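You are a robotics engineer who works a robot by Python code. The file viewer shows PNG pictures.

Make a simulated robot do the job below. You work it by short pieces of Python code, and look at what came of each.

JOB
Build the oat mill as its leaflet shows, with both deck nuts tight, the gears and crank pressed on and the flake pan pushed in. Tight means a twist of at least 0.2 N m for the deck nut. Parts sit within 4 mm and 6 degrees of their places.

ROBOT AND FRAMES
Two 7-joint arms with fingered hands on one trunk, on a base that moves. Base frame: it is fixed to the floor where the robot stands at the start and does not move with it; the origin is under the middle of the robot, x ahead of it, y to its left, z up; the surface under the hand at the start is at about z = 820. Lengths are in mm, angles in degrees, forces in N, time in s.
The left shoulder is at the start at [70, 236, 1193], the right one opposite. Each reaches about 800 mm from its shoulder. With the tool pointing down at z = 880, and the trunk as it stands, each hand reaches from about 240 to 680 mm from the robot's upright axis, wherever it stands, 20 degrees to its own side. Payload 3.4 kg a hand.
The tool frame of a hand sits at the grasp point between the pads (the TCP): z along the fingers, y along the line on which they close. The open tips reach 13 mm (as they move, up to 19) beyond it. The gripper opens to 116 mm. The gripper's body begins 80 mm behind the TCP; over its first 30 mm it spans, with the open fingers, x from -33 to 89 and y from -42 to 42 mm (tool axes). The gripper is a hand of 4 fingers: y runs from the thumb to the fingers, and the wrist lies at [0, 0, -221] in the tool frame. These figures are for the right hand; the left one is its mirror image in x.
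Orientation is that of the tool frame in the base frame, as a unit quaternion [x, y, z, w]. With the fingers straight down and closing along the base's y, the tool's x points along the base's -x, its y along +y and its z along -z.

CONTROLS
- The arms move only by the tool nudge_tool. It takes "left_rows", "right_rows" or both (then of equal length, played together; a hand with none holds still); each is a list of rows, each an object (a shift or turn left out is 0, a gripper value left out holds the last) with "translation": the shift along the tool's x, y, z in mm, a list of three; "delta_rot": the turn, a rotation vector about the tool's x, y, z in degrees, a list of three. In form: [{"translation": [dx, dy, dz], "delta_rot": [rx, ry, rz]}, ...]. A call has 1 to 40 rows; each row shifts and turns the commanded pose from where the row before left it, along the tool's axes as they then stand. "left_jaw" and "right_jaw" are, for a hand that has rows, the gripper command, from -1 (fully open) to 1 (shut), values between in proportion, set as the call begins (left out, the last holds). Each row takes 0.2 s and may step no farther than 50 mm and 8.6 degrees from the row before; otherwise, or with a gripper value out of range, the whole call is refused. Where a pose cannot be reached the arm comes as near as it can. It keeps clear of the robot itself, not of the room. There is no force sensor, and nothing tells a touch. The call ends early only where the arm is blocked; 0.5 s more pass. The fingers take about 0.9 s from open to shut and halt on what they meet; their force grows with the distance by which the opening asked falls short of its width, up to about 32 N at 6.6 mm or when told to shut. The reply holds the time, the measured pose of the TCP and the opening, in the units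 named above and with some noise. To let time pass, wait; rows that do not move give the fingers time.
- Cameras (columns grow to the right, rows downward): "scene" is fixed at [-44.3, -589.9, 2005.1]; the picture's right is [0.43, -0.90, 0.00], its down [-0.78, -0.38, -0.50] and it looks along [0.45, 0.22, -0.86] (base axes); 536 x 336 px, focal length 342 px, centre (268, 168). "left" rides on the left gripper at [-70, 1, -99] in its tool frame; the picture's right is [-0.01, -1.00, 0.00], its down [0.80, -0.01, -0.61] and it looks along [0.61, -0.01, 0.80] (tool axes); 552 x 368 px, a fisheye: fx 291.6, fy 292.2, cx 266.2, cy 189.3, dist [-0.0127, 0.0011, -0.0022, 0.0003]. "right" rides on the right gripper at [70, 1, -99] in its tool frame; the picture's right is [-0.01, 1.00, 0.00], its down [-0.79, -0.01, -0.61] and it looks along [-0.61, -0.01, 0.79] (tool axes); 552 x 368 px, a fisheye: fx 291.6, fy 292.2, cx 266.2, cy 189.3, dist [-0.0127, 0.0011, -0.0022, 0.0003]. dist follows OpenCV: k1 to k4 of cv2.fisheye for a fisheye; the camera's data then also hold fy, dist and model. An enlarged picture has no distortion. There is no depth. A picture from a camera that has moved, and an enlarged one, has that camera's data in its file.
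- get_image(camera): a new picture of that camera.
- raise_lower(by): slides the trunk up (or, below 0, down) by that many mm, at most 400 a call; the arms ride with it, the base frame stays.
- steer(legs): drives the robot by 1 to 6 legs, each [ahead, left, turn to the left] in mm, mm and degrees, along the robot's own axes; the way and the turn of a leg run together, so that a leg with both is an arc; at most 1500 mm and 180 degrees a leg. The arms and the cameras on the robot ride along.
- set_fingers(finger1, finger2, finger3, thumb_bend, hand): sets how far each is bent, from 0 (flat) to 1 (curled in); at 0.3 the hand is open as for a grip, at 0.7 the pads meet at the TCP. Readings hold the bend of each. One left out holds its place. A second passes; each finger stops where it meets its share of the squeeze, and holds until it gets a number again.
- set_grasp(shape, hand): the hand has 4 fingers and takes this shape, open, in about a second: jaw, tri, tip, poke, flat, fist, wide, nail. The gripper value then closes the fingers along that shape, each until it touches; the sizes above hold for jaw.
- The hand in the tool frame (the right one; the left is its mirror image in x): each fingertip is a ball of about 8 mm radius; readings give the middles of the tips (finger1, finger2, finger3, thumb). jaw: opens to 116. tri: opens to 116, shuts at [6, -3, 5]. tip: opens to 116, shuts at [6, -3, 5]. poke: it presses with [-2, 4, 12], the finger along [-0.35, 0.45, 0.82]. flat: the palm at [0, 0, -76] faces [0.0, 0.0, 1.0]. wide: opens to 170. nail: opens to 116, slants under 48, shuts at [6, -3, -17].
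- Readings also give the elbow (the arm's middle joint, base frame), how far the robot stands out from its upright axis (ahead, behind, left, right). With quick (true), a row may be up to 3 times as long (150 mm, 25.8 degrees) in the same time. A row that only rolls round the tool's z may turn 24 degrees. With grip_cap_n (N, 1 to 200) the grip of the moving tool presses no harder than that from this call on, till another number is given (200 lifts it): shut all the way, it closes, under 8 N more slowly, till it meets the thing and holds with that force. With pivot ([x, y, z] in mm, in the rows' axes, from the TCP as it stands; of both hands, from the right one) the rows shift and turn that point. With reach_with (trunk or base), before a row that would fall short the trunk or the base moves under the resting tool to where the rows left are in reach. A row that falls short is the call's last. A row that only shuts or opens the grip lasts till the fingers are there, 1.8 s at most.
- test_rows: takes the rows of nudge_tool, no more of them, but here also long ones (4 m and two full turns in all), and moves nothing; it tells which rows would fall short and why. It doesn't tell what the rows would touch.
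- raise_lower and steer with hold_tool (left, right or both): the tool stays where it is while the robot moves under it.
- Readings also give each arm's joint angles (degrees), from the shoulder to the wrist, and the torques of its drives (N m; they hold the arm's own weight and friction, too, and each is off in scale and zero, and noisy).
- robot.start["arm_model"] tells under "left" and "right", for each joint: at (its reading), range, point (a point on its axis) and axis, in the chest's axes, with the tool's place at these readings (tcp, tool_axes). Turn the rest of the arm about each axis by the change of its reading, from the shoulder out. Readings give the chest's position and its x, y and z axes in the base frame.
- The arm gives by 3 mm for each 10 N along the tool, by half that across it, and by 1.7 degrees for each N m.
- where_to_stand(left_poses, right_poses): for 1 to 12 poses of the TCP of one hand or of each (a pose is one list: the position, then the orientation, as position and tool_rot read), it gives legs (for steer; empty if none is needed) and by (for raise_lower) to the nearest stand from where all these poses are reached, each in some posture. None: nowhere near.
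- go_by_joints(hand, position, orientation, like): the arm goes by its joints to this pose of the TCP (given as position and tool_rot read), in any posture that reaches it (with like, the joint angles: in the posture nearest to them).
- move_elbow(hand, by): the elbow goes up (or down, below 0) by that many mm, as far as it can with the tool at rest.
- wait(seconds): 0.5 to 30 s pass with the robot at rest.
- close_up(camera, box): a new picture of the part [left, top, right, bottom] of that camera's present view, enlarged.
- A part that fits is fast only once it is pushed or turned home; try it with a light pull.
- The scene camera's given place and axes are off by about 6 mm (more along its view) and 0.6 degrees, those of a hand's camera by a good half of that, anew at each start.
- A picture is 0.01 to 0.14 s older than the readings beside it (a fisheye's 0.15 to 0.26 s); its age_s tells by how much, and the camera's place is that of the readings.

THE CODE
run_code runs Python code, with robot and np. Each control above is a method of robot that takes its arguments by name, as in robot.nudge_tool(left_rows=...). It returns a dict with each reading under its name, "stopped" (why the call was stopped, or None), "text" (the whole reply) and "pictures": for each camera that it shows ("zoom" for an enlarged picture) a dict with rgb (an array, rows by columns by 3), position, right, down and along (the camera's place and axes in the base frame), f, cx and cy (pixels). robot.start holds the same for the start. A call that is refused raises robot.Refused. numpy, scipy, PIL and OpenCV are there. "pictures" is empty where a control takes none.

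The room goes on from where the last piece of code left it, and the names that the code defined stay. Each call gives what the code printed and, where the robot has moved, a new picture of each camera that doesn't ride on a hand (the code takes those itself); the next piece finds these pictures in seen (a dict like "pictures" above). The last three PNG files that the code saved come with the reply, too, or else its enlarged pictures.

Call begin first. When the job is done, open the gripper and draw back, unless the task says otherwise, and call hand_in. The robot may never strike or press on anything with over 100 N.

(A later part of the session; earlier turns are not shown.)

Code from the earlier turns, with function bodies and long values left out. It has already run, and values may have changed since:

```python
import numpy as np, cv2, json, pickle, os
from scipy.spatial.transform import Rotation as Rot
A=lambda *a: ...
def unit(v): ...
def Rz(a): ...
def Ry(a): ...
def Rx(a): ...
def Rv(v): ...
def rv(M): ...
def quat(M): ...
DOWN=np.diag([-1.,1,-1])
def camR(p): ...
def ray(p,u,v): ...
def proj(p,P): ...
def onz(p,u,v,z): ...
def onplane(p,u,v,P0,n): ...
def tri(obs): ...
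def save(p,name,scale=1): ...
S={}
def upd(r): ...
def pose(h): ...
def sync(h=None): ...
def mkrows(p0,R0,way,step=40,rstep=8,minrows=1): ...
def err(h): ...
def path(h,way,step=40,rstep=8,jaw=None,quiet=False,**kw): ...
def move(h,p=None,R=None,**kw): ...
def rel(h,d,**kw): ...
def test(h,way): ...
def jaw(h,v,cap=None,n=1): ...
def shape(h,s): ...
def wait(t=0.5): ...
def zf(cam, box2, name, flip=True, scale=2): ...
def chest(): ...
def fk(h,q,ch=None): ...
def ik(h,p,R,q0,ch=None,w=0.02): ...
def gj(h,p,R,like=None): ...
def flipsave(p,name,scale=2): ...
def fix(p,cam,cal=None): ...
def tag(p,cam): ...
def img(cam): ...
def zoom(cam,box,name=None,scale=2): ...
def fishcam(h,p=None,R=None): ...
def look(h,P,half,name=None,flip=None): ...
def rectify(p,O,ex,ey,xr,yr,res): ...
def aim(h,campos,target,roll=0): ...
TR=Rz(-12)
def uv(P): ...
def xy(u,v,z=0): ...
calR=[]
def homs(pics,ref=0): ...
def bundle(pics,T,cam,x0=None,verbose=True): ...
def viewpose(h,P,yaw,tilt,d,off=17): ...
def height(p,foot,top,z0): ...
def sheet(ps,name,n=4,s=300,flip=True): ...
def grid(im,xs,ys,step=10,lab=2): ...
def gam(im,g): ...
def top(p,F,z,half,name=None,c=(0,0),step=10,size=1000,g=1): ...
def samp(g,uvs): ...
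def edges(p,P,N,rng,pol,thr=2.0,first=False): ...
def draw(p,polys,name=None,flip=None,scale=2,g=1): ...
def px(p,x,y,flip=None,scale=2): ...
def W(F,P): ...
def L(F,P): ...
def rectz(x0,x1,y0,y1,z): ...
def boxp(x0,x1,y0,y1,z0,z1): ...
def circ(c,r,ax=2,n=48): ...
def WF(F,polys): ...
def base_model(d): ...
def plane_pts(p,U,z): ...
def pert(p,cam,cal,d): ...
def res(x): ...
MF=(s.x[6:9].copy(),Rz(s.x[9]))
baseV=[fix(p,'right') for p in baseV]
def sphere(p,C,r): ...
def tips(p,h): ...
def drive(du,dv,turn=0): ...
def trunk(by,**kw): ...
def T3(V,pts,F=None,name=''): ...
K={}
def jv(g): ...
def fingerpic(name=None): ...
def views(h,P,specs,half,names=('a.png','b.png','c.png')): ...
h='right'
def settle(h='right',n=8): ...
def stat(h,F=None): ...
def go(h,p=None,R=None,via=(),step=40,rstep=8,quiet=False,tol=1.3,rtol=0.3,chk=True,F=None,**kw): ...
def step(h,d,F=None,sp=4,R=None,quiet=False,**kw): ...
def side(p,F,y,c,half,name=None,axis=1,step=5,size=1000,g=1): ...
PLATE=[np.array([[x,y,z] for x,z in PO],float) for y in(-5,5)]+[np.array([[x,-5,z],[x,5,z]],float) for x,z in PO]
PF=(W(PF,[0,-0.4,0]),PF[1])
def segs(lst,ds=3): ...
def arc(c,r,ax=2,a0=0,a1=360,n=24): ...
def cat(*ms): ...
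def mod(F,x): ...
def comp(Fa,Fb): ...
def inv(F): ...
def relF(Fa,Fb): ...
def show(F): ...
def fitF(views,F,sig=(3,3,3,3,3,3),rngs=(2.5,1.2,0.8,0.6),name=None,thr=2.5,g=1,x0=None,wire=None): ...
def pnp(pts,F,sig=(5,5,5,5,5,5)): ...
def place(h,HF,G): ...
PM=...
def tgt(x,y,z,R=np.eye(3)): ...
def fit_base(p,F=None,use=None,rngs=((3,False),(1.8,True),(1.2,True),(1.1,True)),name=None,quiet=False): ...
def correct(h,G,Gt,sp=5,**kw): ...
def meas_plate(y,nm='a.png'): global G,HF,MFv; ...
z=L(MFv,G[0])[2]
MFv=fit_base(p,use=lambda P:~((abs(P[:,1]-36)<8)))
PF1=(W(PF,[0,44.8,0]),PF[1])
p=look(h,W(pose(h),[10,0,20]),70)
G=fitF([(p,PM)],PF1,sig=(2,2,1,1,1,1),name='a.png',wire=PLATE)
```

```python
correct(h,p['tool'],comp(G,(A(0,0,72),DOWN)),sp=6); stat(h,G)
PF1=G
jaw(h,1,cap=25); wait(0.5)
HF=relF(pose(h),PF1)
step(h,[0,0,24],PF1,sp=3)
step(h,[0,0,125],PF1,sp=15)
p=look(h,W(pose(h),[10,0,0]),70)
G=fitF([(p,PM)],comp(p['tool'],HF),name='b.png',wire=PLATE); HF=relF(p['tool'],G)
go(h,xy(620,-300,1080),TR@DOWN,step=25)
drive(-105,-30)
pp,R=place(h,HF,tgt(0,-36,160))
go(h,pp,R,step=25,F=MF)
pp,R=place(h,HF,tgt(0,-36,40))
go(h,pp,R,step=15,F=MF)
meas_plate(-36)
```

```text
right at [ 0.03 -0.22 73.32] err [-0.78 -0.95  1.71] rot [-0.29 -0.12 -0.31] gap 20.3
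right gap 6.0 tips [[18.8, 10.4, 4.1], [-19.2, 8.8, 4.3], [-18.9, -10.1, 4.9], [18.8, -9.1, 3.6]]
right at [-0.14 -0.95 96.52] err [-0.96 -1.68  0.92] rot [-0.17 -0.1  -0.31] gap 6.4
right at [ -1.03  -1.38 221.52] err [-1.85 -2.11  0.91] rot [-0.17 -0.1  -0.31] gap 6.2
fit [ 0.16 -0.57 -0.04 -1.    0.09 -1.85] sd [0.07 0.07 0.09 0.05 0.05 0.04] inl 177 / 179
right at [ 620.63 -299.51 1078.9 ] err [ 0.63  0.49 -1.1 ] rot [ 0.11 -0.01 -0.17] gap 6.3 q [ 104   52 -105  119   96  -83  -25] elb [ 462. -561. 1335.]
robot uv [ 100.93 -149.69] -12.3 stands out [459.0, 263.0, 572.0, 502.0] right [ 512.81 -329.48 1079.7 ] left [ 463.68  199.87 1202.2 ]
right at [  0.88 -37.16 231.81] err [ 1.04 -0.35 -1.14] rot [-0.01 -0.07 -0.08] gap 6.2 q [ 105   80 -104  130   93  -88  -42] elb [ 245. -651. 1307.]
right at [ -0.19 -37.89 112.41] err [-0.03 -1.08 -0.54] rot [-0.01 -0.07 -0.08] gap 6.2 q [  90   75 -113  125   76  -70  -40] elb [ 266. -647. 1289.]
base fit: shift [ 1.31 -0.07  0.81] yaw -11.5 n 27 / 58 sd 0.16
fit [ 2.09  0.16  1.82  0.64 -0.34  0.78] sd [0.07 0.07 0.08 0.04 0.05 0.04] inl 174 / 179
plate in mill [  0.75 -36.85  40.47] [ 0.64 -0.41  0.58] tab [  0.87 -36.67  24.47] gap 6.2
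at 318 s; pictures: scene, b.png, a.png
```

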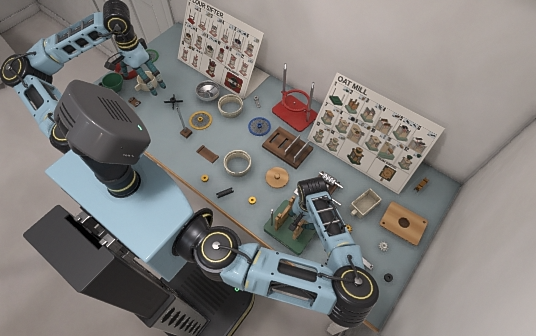

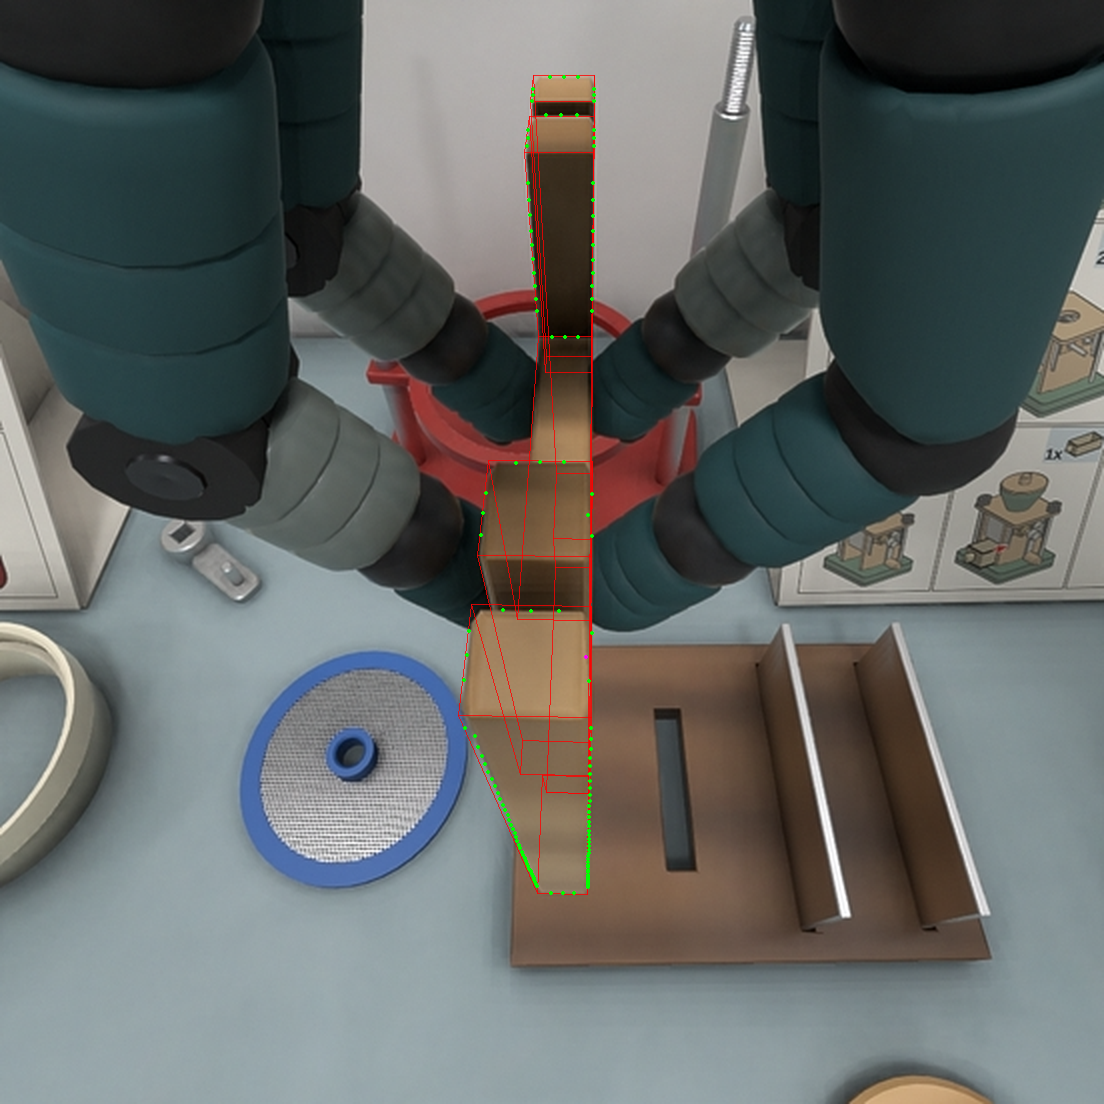

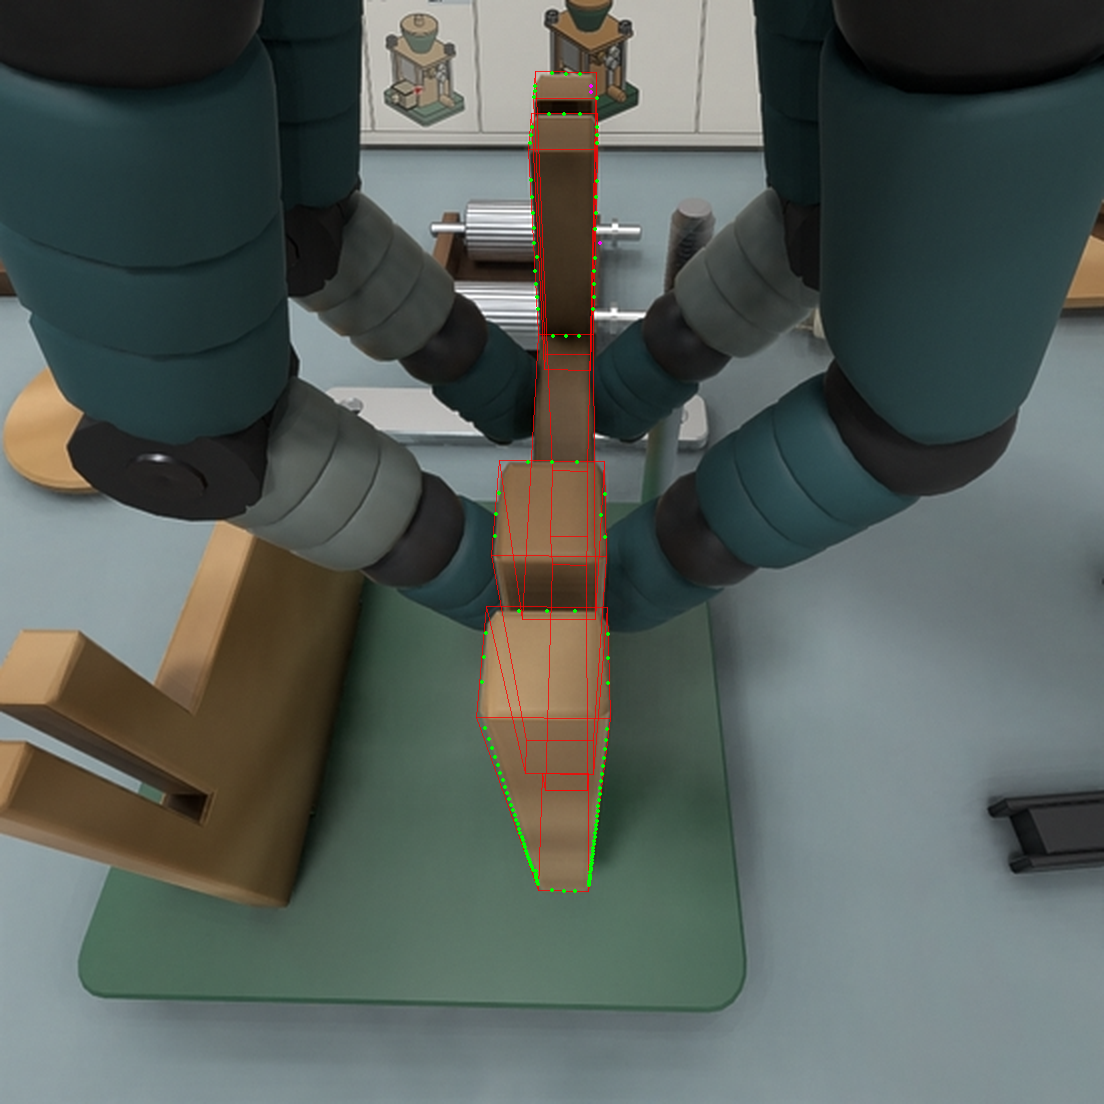

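```python
correct(h,G,comp(MFv,(A(0,-36,21),np.eye(3))))
meas_plate(-36,None)
t=L(MFv,W(G,[0,0,-16]))
step(h,[-0.6*t[0],0.8*(-36-t[1]),-11],MF,sp=2)
meas_plate(-36,None)
z=L(MFv,G[0])[2]
if z<12.8:
    step(h,[0,0,-z-2.5],MF,sp=2)
    meas_plate(-36)
print(S['right_fingertips'],S['right_joint torques'])
```

```text
base fit: shift [ 0.55 -0.29 -0.4 ] yaw -11.65 n 26 / 58 sd 0.19
fit [ 0.19 -1.31 -1.3   0.12  0.1  -0.02] sd [0.07 0.08 0.08 0.05 0.05 0.04] inl 175 / 179
plate in mill [ -1.01 -34.91  22.96] [0.36 0.23 0.15] tab [ -1.07 -34.81   6.96] gap 6.2
right at [  0.28 -37.69  83.21] err [ 0.05 -1.59  0.71] rot [ 0.24  0.06 -0.07] gap 6.2
base fit: shift [ 0.26  1.17 -1.17] yaw -11.68 n 31 / 58 sd 0.2
fit [-2.43  3.9   0.65  0.59  0.84  0.49] sd [0.08 0.2  0.1  0.16 0.08 0.14] inl 94 / 179
plate in mill [ -0.51 -35.83  12.61] [0.95 1.06 0.66] tab [ -0.81 -35.56  -3.38] gap 6.2
right at [  0.87 -35.12  69.91] err [0.65 0.98 2.53] rot [0.24 0.06 0.04] gap 6.3
base fit: shift [1.75 1.04 0.91] yaw -11.54 n 31 / 58 sd 0.18
fit [ 2.11 -3.04  1.03 -1.11 -1.26 -0.21] sd [0.09 0.08 0.09 0.05 0.06 0.04] inl 168 / 179
plate in mill [  0.67 -36.15  -1.83] [-0.16 -0.21  0.43] tab [  0.73 -36.19 -17.83] gap 6.3
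[[18.8, 10.4, 4.1], [-19.2, 8.8, 4.3], [-19.7, -10.3, 2.6], [17.9, -9.2, 3.6]] [4.15, 0.29, 3.22, 0.19, -0.06, 0.16, 0.14]
at 325 s; pictures: scene, a.png
```

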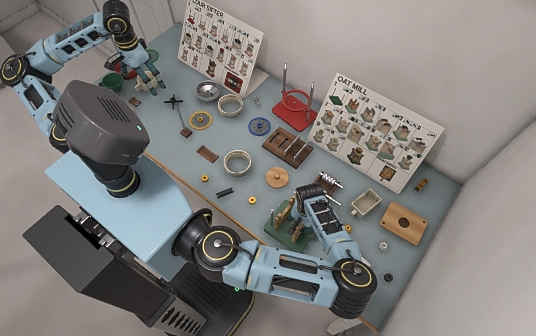

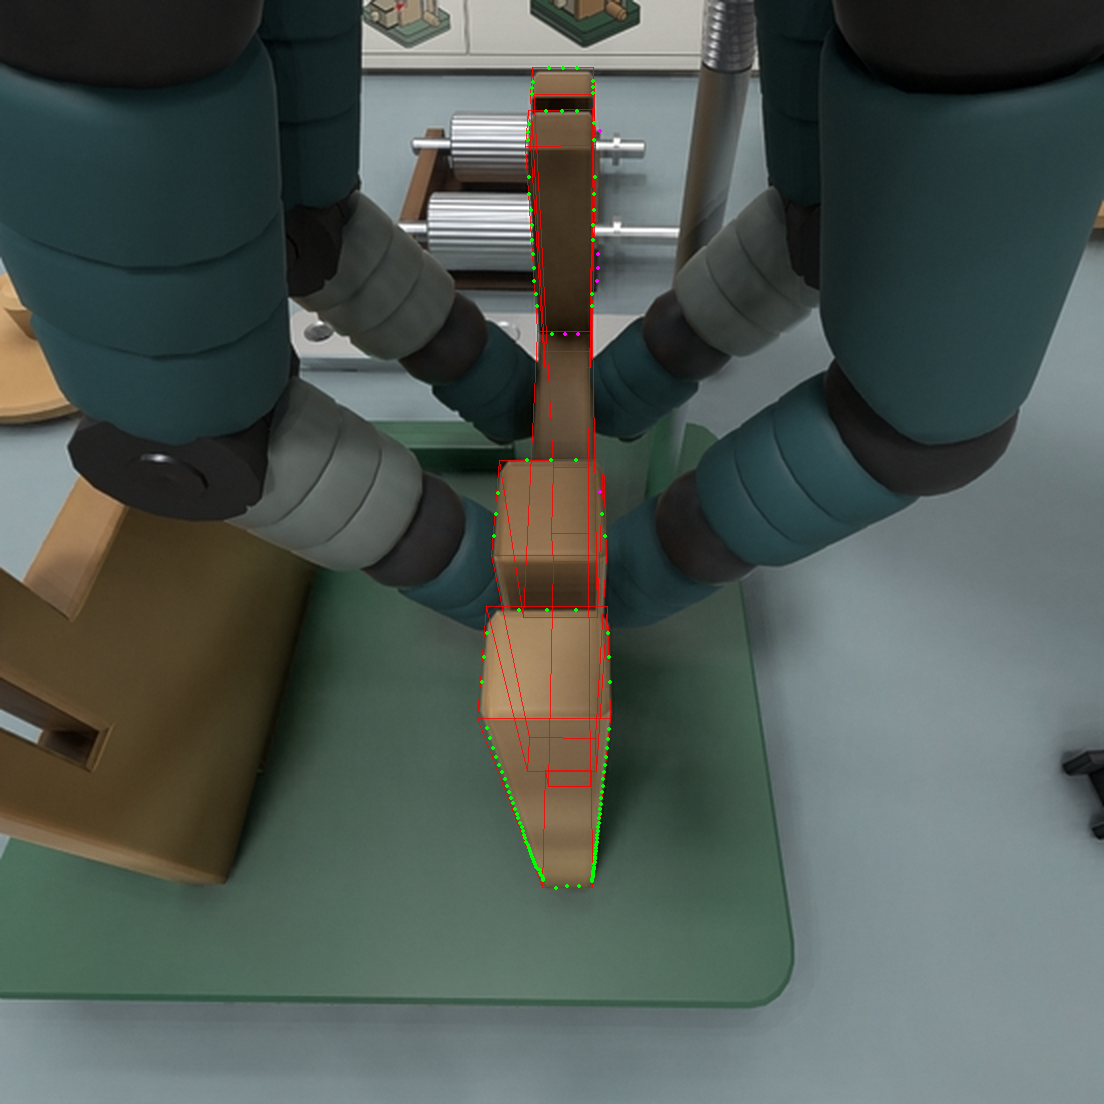

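```python
ms=[relF(q['tool'],q['raw']) for q in baseV+calR]
MOUNT={'right':(np.median([m[0] for m in ms],0),Rot.from_matrix([m[1] for m in ms]).mean().as_matrix())}
print(MOUNT['right'],np.std([m[0] for m in ms],0))
def tag(p,cam):
    p=fix(p,cam)
    if cam!='scene': p['tool']=comp(p['raw'],inv(MOUNT[cam])) if cam in MOUNT else pose(cam)
    return p
step(h,[0,0,2],MF,sp=1)
jaw(h,jv(20))
step(h,[0,0,45],MF,sp=6)
step(h,[0,0,90],MF,sp=20)
jaw(h,-1)
mV=views(h,W(MF,[0,0,80]),[(0,-12,280),(-90,0,285)],85,names=('a.png','b.png'))
for p in mV:
    B=fit_base(p,use=lambda P:(abs(P[:,0])>60)|(abs(P[:,1])>70))
top(mV[0],MF,110.3,65,'c.png',step=5)
```

```text
(array([ 69.79,   0.47, -99.58]), array([[-0.01, -0.79, -0.61],
       [ 1.  , -0.01, -0.01],
       [-0.  , -0.61,  0.79]])) [0.88 0.85 0.82]
right at [  0.93 -35.41  70.11] err [0.71 0.69 0.73] rot [ 0.24  0.06 -0.07] gap 6.2
right gap 20.8 tips [[19.5, 18.8, 4.5], [-19.2, 18.2, 3.8], [-19.7, -17.4, 3.8], [18.5, -18.5, 4.8]]
right at [ -0.28 -35.97 116.51] err [-0.51  0.13  2.13] rot [ 0.24  0.06 -0.07] gap 20.8
right at [ -1.12 -37.36 205.71] err [-1.34 -1.27  1.33] rot [ 0.24  0.06 -0.07] gap 20.8
right gap 115.6 tips [[18.7, 65.8, 4.9], [-18.7, 64.7, 5.4], [-17.8, -65.7, 4.7], [18.4, -65.4, 4.3]]
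right at [ 475.56 -399.56 1094.5 ] err [ 1.07 -0.43 -1.09] rot [ 0.03  0.23 -0.  ] gap 115.6 q [ 104   64 -102  118  105  -95  -37] elb [ 312. -622. 1319.]
right at [ 466.96 -370.61 1097.3 ] err [-2.76 -1.23 -0.53] rot [ 0.34  0.13 -0.02] gap 115.6 q [ 104   66 -100  130   97  -88   63] elb [ 301. -626. 1323.]
base fit: shift [-0.38 -0.31 -0.4 ] yaw -11.66 n 33 / 36 sd 0.04
base fit: shift [ 1.3   1.03 -0.76] yaw -11.68 n 26 / 36 sd 0.13
at 341 s; pictures: scene, a.png, b.png, c.png
```

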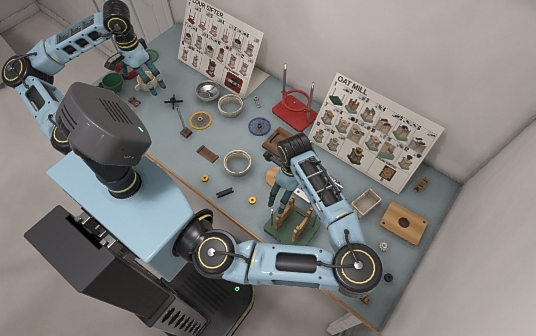

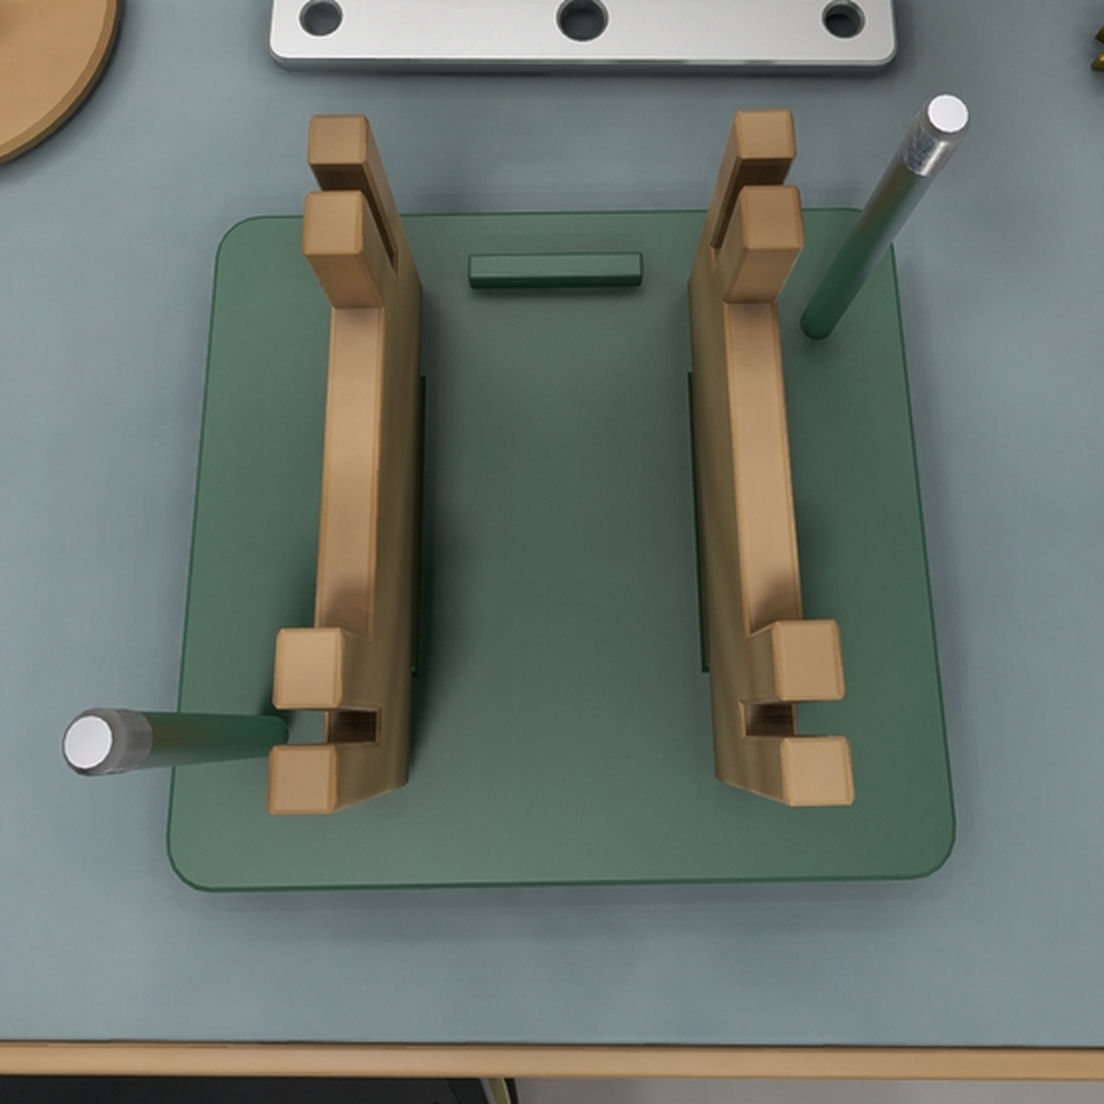

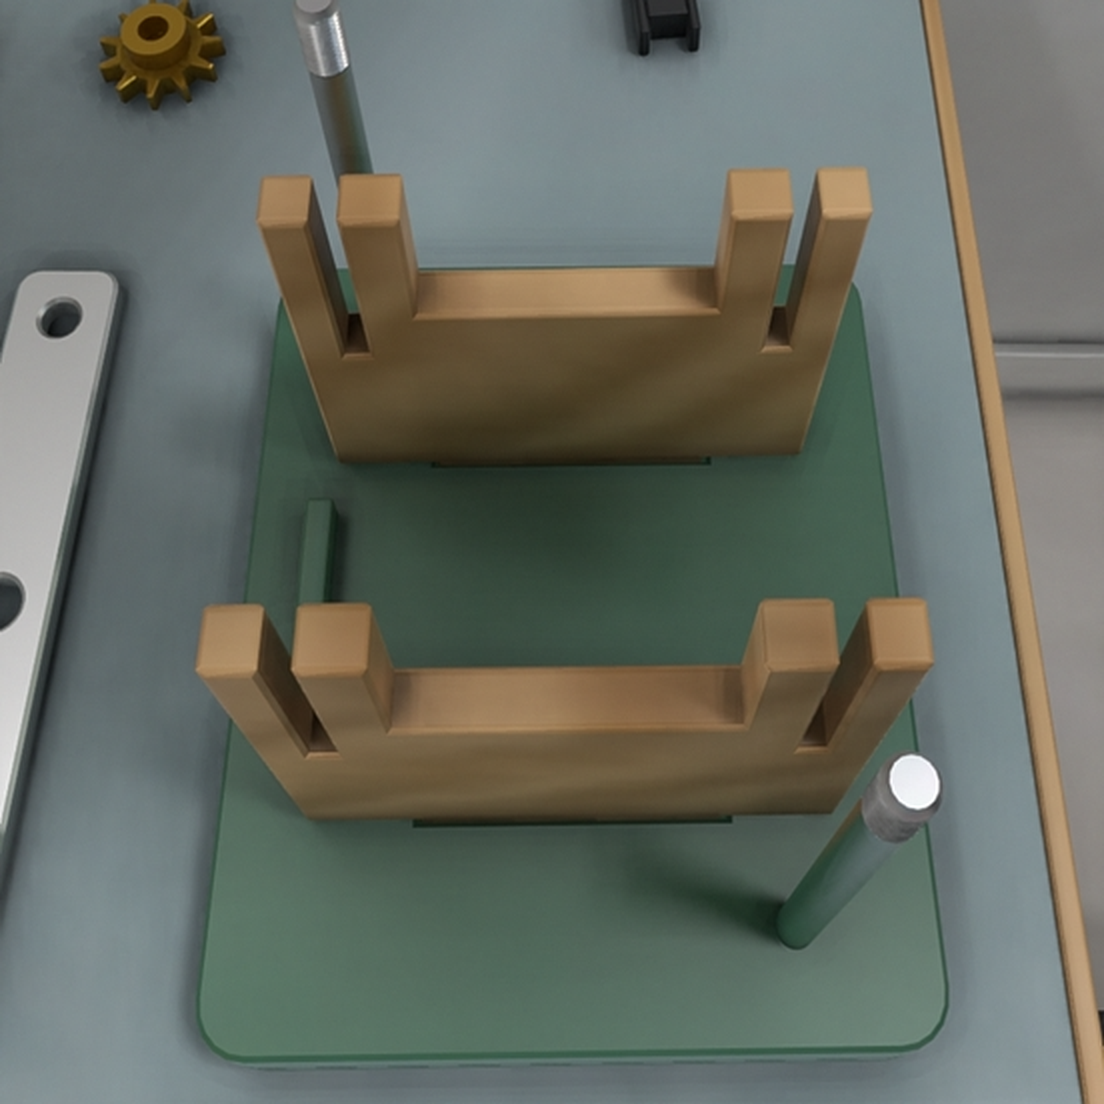

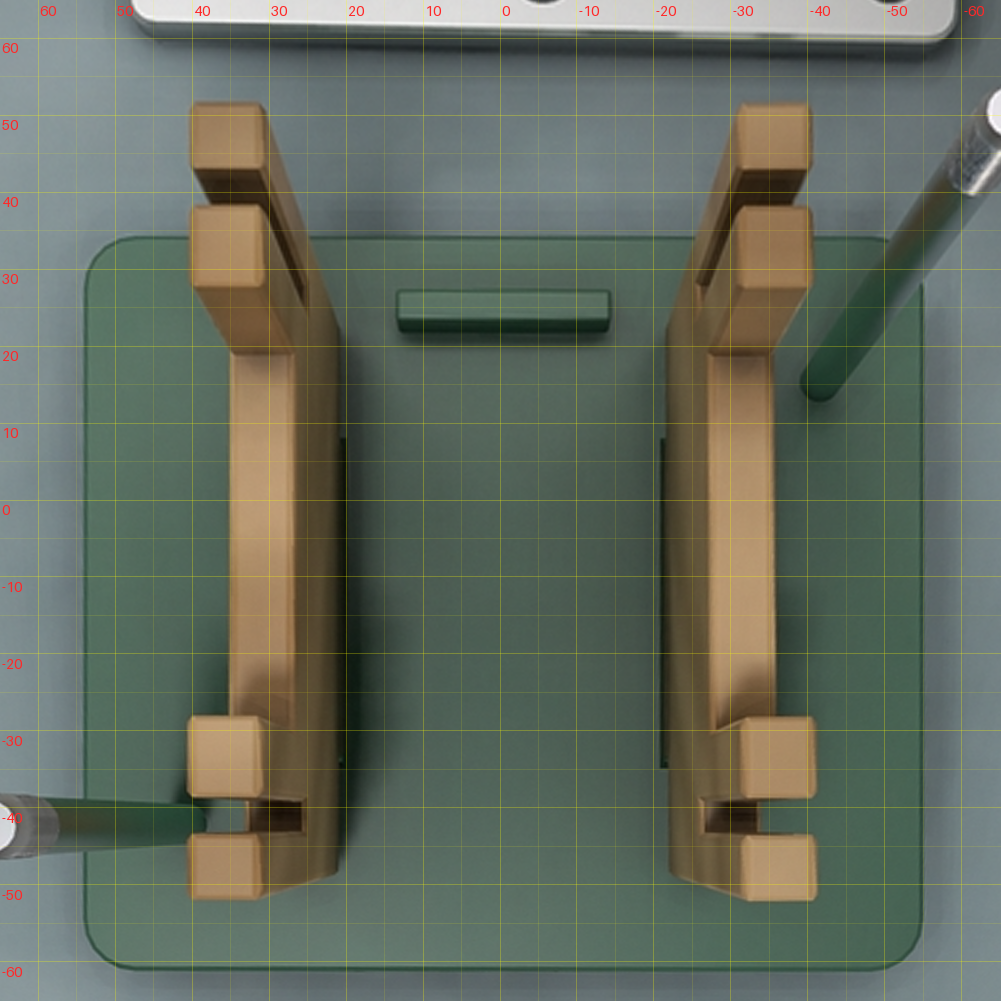

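```python
MOUNT['right']=(A(69.9,0.7,-99.3),MOUNT['right'][1])
def tag(p,cam):
    if cam in MOUNT:
        R=camR(p); Rt=R@MOUNT[cam][1].T; alt=pose(cam)[0]+Rt@MOUNT[cam][0]
        if np.linalg.norm(alt-p['position'])<4.5: p=dict(p); p['position']=(alt+p['position'])/2
    p=fix(p,cam)
    if cam!='scene': p['tool']=comp(p['raw'],inv(MOUNT[cam])) if cam in MOUNT else pose(cam)
    return p
go(h,xy(520,-330,1080),TR@DOWN,quiet=True)
drive(100,0)
def frame2(a,b,z=None):
    d=b-a; o=(a+b)/2
    if z is not None: o[2]=z
    return (o,Rz(np.degrees(np.arctan2(d[1],d[0]))))
GF1=frame2(K['m1n'],K['m1f'],883); GF2=frame2(K['m2n'],K['m2f'],883)
jaw(h,jv(20))
go(h,W(GF2,[0,0,35]),GF2[1]@DOWN,via=[(W(GF2,[0,0,150]),None)],step=25,F=GF2)
GUARD=boxp(-50,50,-1.5,1.5,-62,0)
def GM(depth): return segs([((-49,s*1.5,-0.3),(49,s*1.5,-0.3)) for s in(-1,1)]+[((-49.8,s*1.5,-2),(-49.8,s*1.5,-depth)) for s in(-1,1)]+[((x,-1,0),(x,1,0)) for x in(-49.8,49.8)]*4+([((-49.8,-1,-62),(-49.8,1,-62))]*3 if depth>55 else []))
p=look(h,W(pose(h),[10,0,20]),70)
G=fitF([(p,GM(40))],GF2,sig=(2,2,0.7,1,0.3,1),name='a.png',wire=GUARD); print(show(relF(G,p['tool'])))
```

```text
robot uv [ 204.47 -151.5 ] -12.5 stands out [466.0, 263.0, 572.0, 501.0] right [ 620.5  -332.05 1080.4 ] left [ 564.42  200.63 1200.8 ]
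right gap 18.8 tips [[19.3, 17.2, 4.8], [-19.2, 18.3, 4.9], [-19.7, -18.0, 4.8], [18.2, -16.2, 5.0]]
right at [-0.36  1.43 35.8 ] err [-0.36  1.43  0.8 ] rot [ 0.23 -0.03 -0.18] gap 19.5 q [  82   20 -105   70   88  -70  -38] elb [ 533. -458. 1245.]
fit [-0.46 -0.17  3.44  0.19 -0.47  0.04] sd [0.11 0.05 0.36 0.25 0.27 0.08] inl 75 / 108
[ 0.94  0.82 32.99] [  -0.44 -179.51    0.08]
at 355 s; pictures: scene, a.png
```

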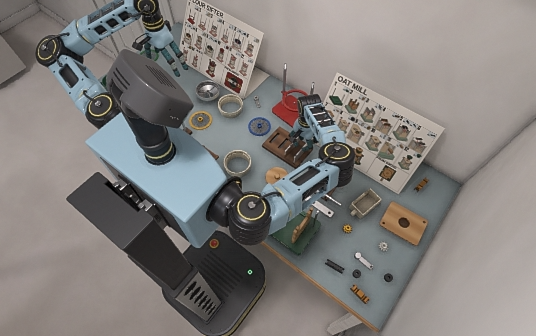

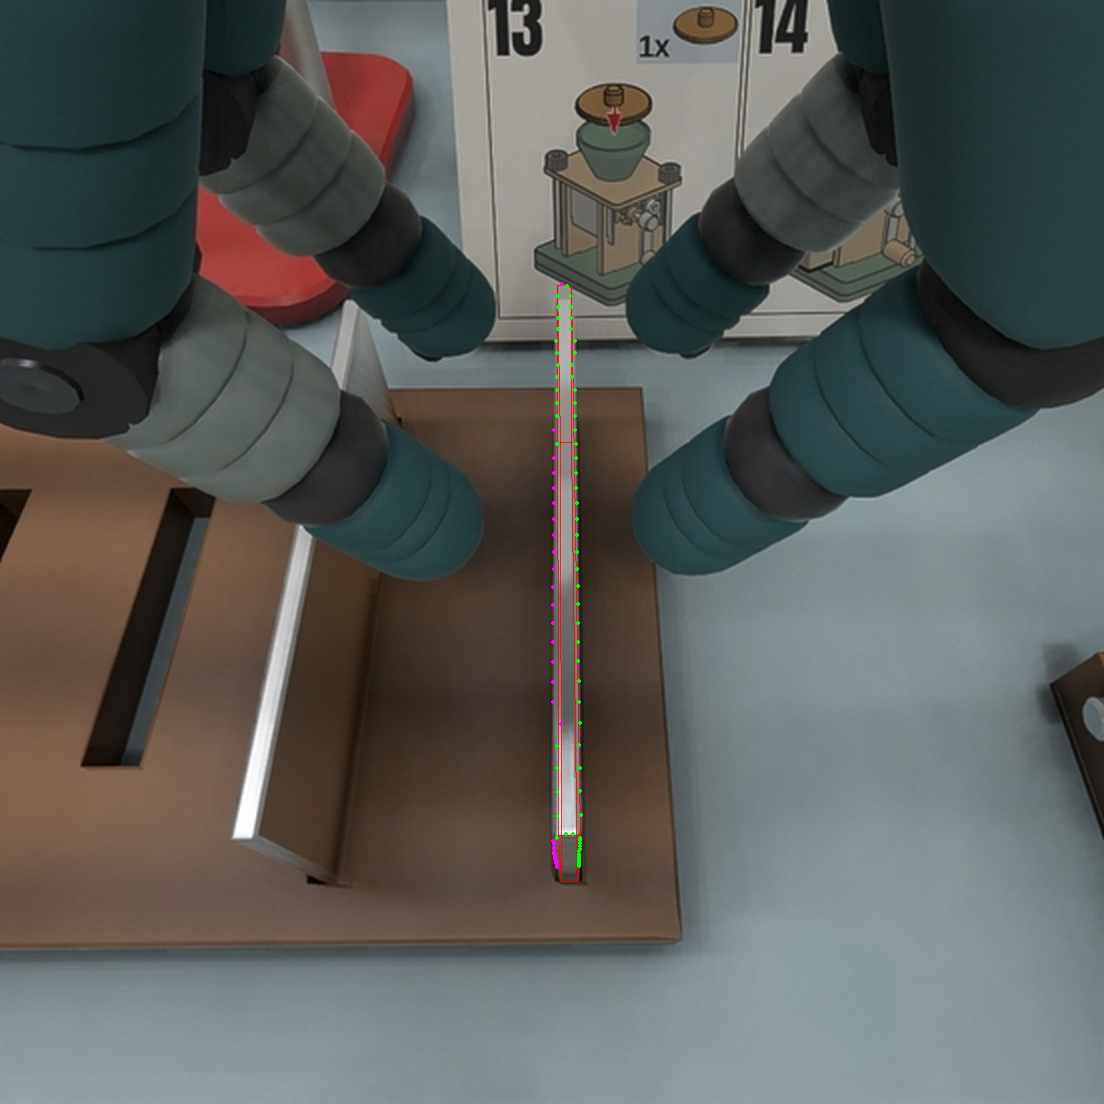

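```python
G=(W(GF2,[0,-0.1,0]),GF2[1])
correct(h,p['tool'],comp(G,(A(0,0,-4),DOWN)),sp=6); stat(h,G)
jaw(h,1,cap=25); wait(0.5)
HF=relF(pose(h),G)
step(h,[0,0,24],G,sp=3)
step(h,[0,0,130],G,sp=15)
go(h,xy(640,-250,1060),TR@DOWN,step=25)
pp,R=viewpose('left',W(pose(h),[0,0,30]),-90,45,330,off=5); print(uv(pp))
go('left',pp,R)
pl=look('left',W(pose(h),[0,0,25]),70,'b.png')
G=comp(pose(h),HF); side(pl,G,1.5,(0,-25),60,'c.png')
p=look(h,W(pose(h),[10,0,0]),70,'a.png')
```

```text
right at [ 0.74 -1.1  -8.8 ] err [ 0.95 -0.55 -3.36] rot [-0.08 -0.01 -0.08] gap 19.5
right gap 0.0 tips [[19.0, 6.6, 5.3], [-18.9, 5.3, 5.0], [-18.7, -7.3, 3.9], [17.8, -6.2, 3.5]]
right at [ 0.03 -2.49 18.5 ] err [ 0.24 -1.94 -0.06] rot [-0.08 -0.01 -0.08] gap 0.0
right at [  0.76  -0.27 147.6 ] err [ 0.97  0.27 -0.96] rot [-0.08 -0.01 -0.08] gap 0.0
right at [ 640.17 -249.55 1061.6 ] err [0.17 0.45 1.6 ] rot [-0.01 -0.11 -0.05] gap 0.0 q [  98   35 -101  107   94  -82  -19] elb [ 509. -527. 1323.]
[ 638.25  -47.1  1083.5 ]
left at [ 637.14  -46.75 1083.3 ] err [-1.11  0.35 -0.2 ] rot [0.12 0.04 0.03] gap 116.2 q [ 78  65 -85 114 -63  55  37] elb [ 414.  323. 1267.]
at 374 s; pictures: scene, b.png, c.png, a.png
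```

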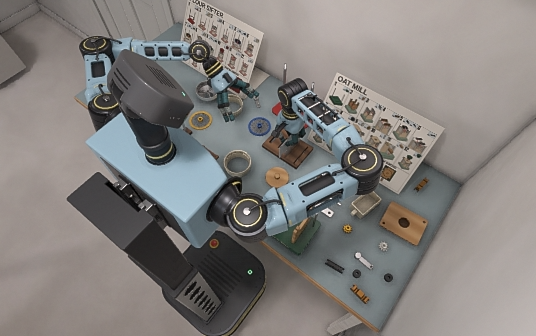

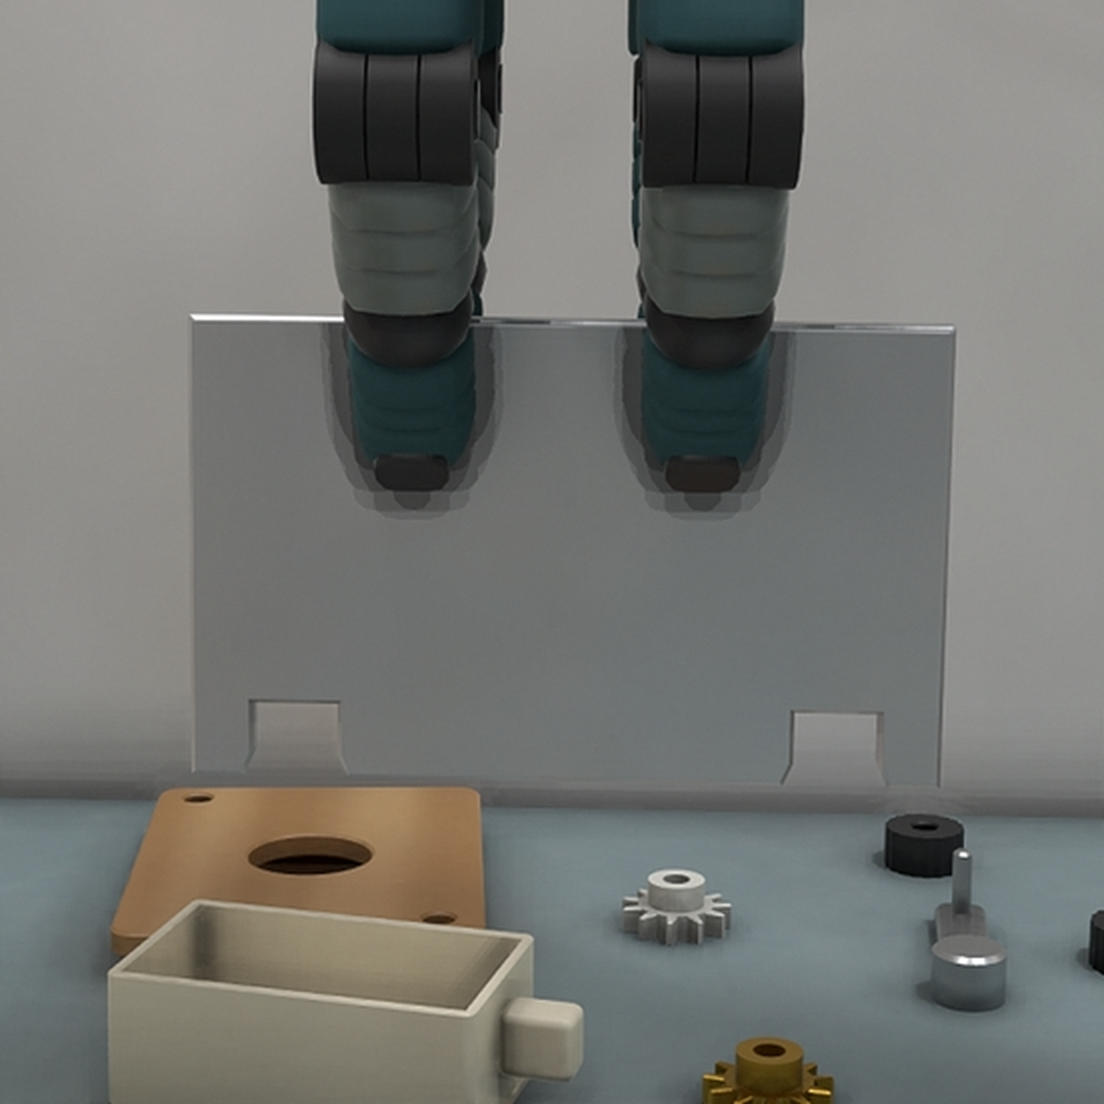

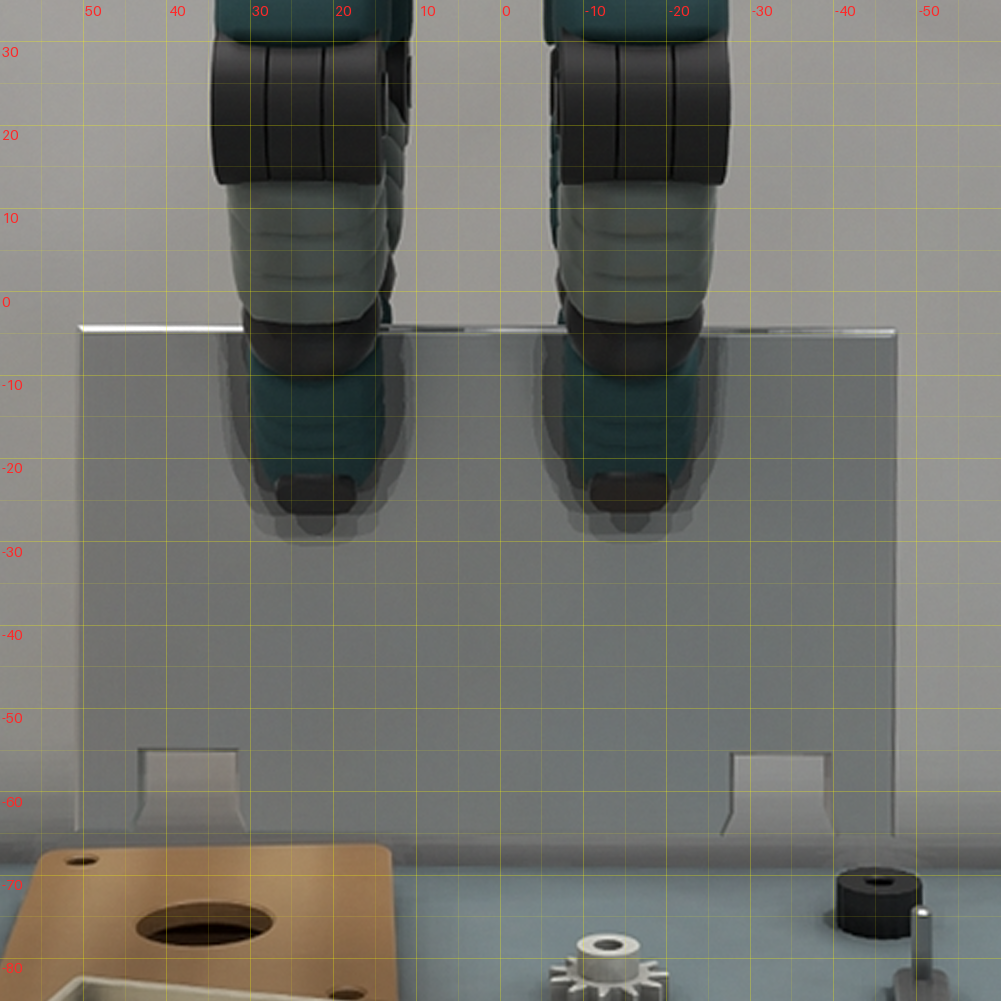

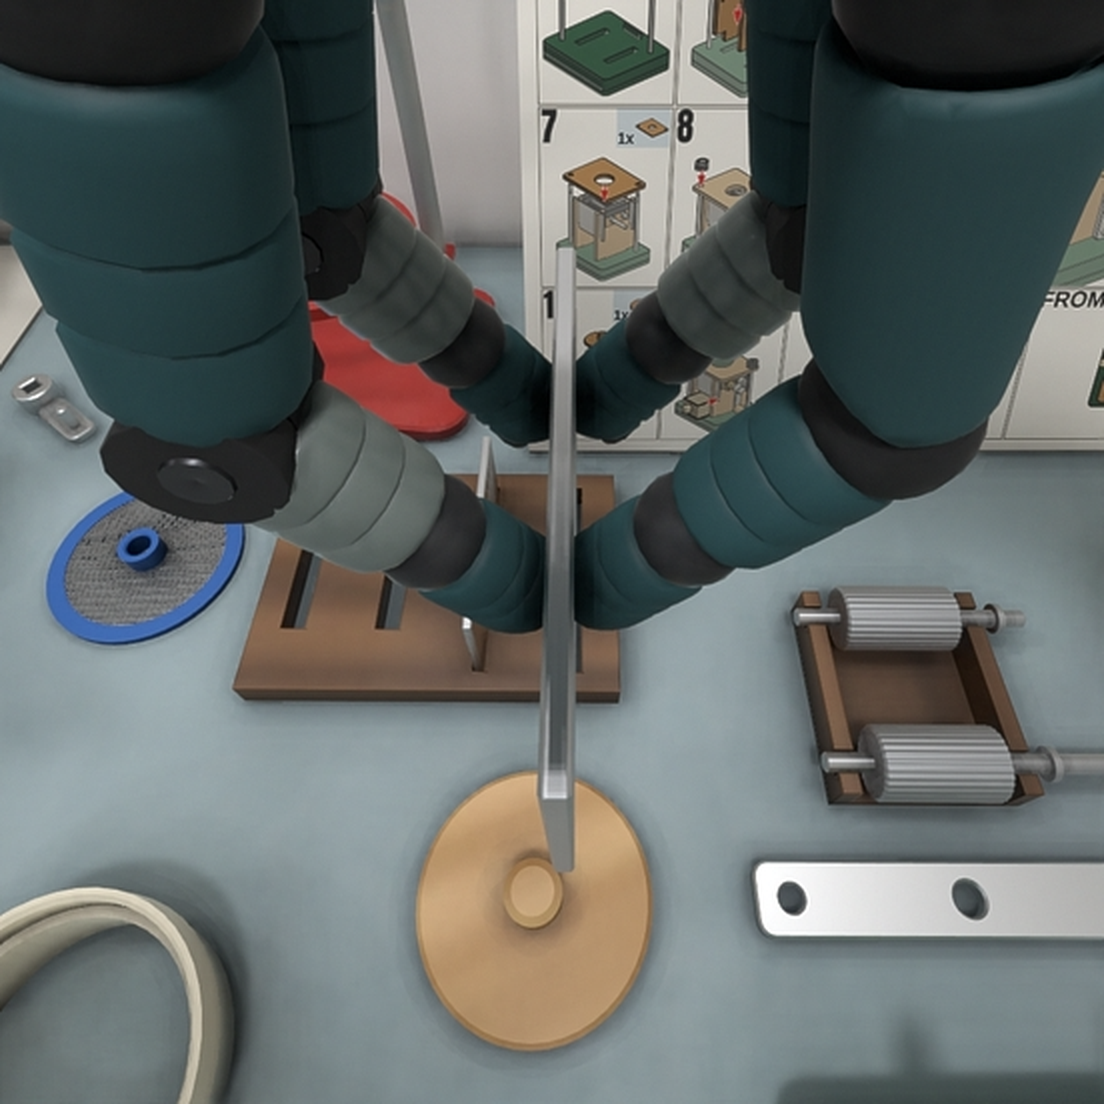

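```python
go('left',xy(560,200,1200),TR@Rz(180)@DOWN,quiet=True)
G=comp(p['tool'],HF)
for nm,(x0,x1,y,P) in dict(near_top=(538,574,795,[-50,0,0]),far_top=(557,574,250,[50,0,0]),near_bot=(552,575,866,[-50,0,-62])).items():
    d=(W(G,P)-p['position'])@p['along']; print(nm,(x1-x0)/2*d/p['f'])
def GM(depth,t=1.9): return segs([((-49,s*t,-0.4),(49,s*t,-0.4)) for s in(-1,1)]+[((-49.7,s*t,-2),(-49.7,s*t,-depth)) for s in(-1,1)]+[((x,-1,0),(x,1,0)) for x in(-49.7,49.7)]*4+([((-49.8,-1,-62),(-49.8,1,-62))]*3 if depth>55 else []))
GUARD=boxp(-50,50,-1.9,1.9,-62,0)
G=pnp([([-49.7,0,0],px(p,556,797)),([49.7,0,0],px(p,565.5,249)),([-49.8,0,-62],px(p,563.5,870))],G,sig=(2,2,1,3,2,3))
G=fitF([(p,GM(60))],G,sig=(1,1,1,1,1,1),rngs=(0.8,0.6),name='a.png',wire=GUARD); HF=relF(p['tool'],G); print(show(HF))
```

```text
near_top 3.9443153973058465
far_top 3.3243762299187845
near_bot 4.124229979375497
pnp [ 0.15 -0.64 -2.19 -0.39 -0.08 -0.34] res [ 0.    0.02  0.01  0.26  0.   -0.16]
fit [-0.18 -0.14  0.25  0.12 -0.01 -0.06] sd [0.08 0.04 0.14 0.12 0.1  0.07] inl 109 / 128
[ 0.91 -0.04 -7.16] [ -1.05 179.94   0.07]
at 380 s; pictures: scene, a.png
```

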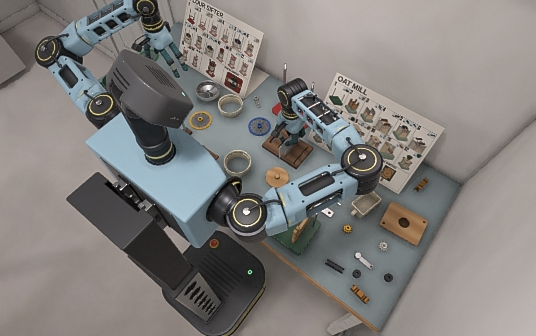

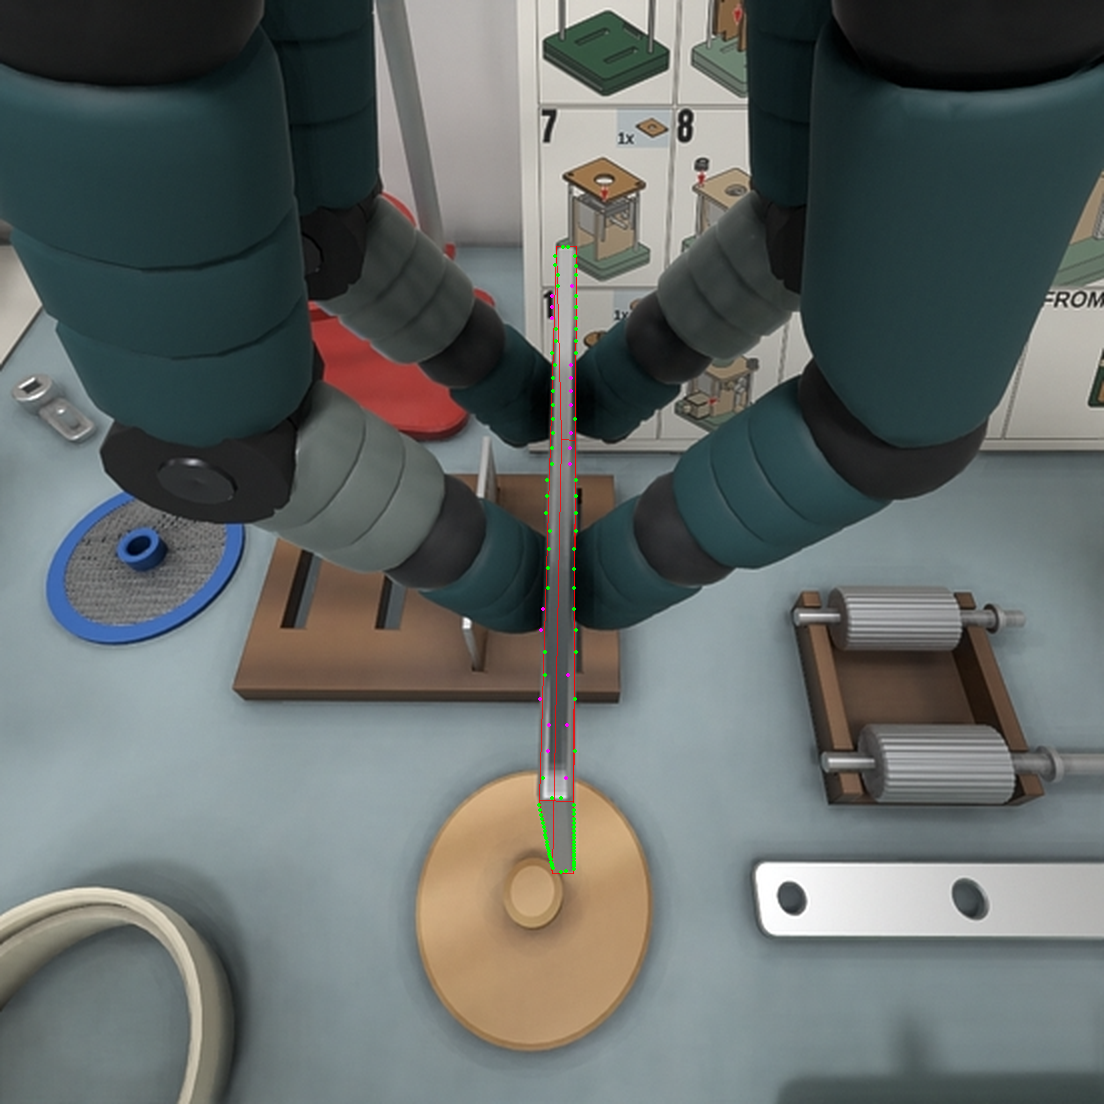

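```python
def GM(depth,t=2.0): return segs([((-49,s*t,-0.5),(49,s*t,-0.5)) for s in(-1,1)]+[((-49.6,s*t,-2),(-49.6,s*t,-depth)) for s in(-1,1)]+[((x,-1,0),(x,1,0)) for x in(-49.6,49.6)]*4+([((-49.8,-1,-62),(-49.8,1,-62))]*3 if depth>55 else []))
GUARD=boxp(-50,50,-2,2,-62,0)
go(h,xy(620,-330,1080),TR@DOWN,step=25,quiet=True)
drive(-100,0)
pp,R=place(h,HF,tgt(40.7,0,225,Rz(-90)))
go(h,pp,R,step=25,F=MF)
pp,R=place(h,HF,tgt(40.7,0,177,Rz(-90)))
go(h,pp,R,step=10,F=MF)
p=look(h,W(pose(h),[5,0,25]),75)
G=fitF([(p,GM(60))],comp(p['tool'],HF),sig=(1,1,1,1,1,1),rngs=(1.2,0.8,0.6),name='a.png',wire=GUARD); HF=relF(p['tool'],G); print(show(relF(MF,G)))
top(p,MF,110.3,55,'b.png',c=(30,0),step=5)
```

```text
robot uv [ 104.61 -149.72] -12.3 stands out [464.0, 263.0, 572.0, 500.0] right [ 520.06 -330.39 1080.3 ] left [ 463.23  197.63 1200.3 ]
right at [ 41.2   -0.38 217.31] err [ 0.45  0.51 -0.52] rot [-0.07 -0.11  0.24] gap 0.0 q [ 104   66 -105  121   93  -85   53] elb [ 307. -629. 1313.]
right at [ 40.23  -1.1  170.01] err [-0.53 -0.2   0.18] rot [-0.08 -0.27 -0.01] gap 0.0 q [  98   65 -108  121   87  -79   54] elb [ 307. -630. 1301.]
fit [ 0.    0.17  0.1  -0.   -0.29  0.44] sd [0.08 0.04 0.14 0.15 0.1  0.07] inl 91 / 128
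[ 39.95   0.43 177.35] [ -0.03  -0.44 -89.5 ]
at 395 s; pictures: scene, a.png, b.png
```

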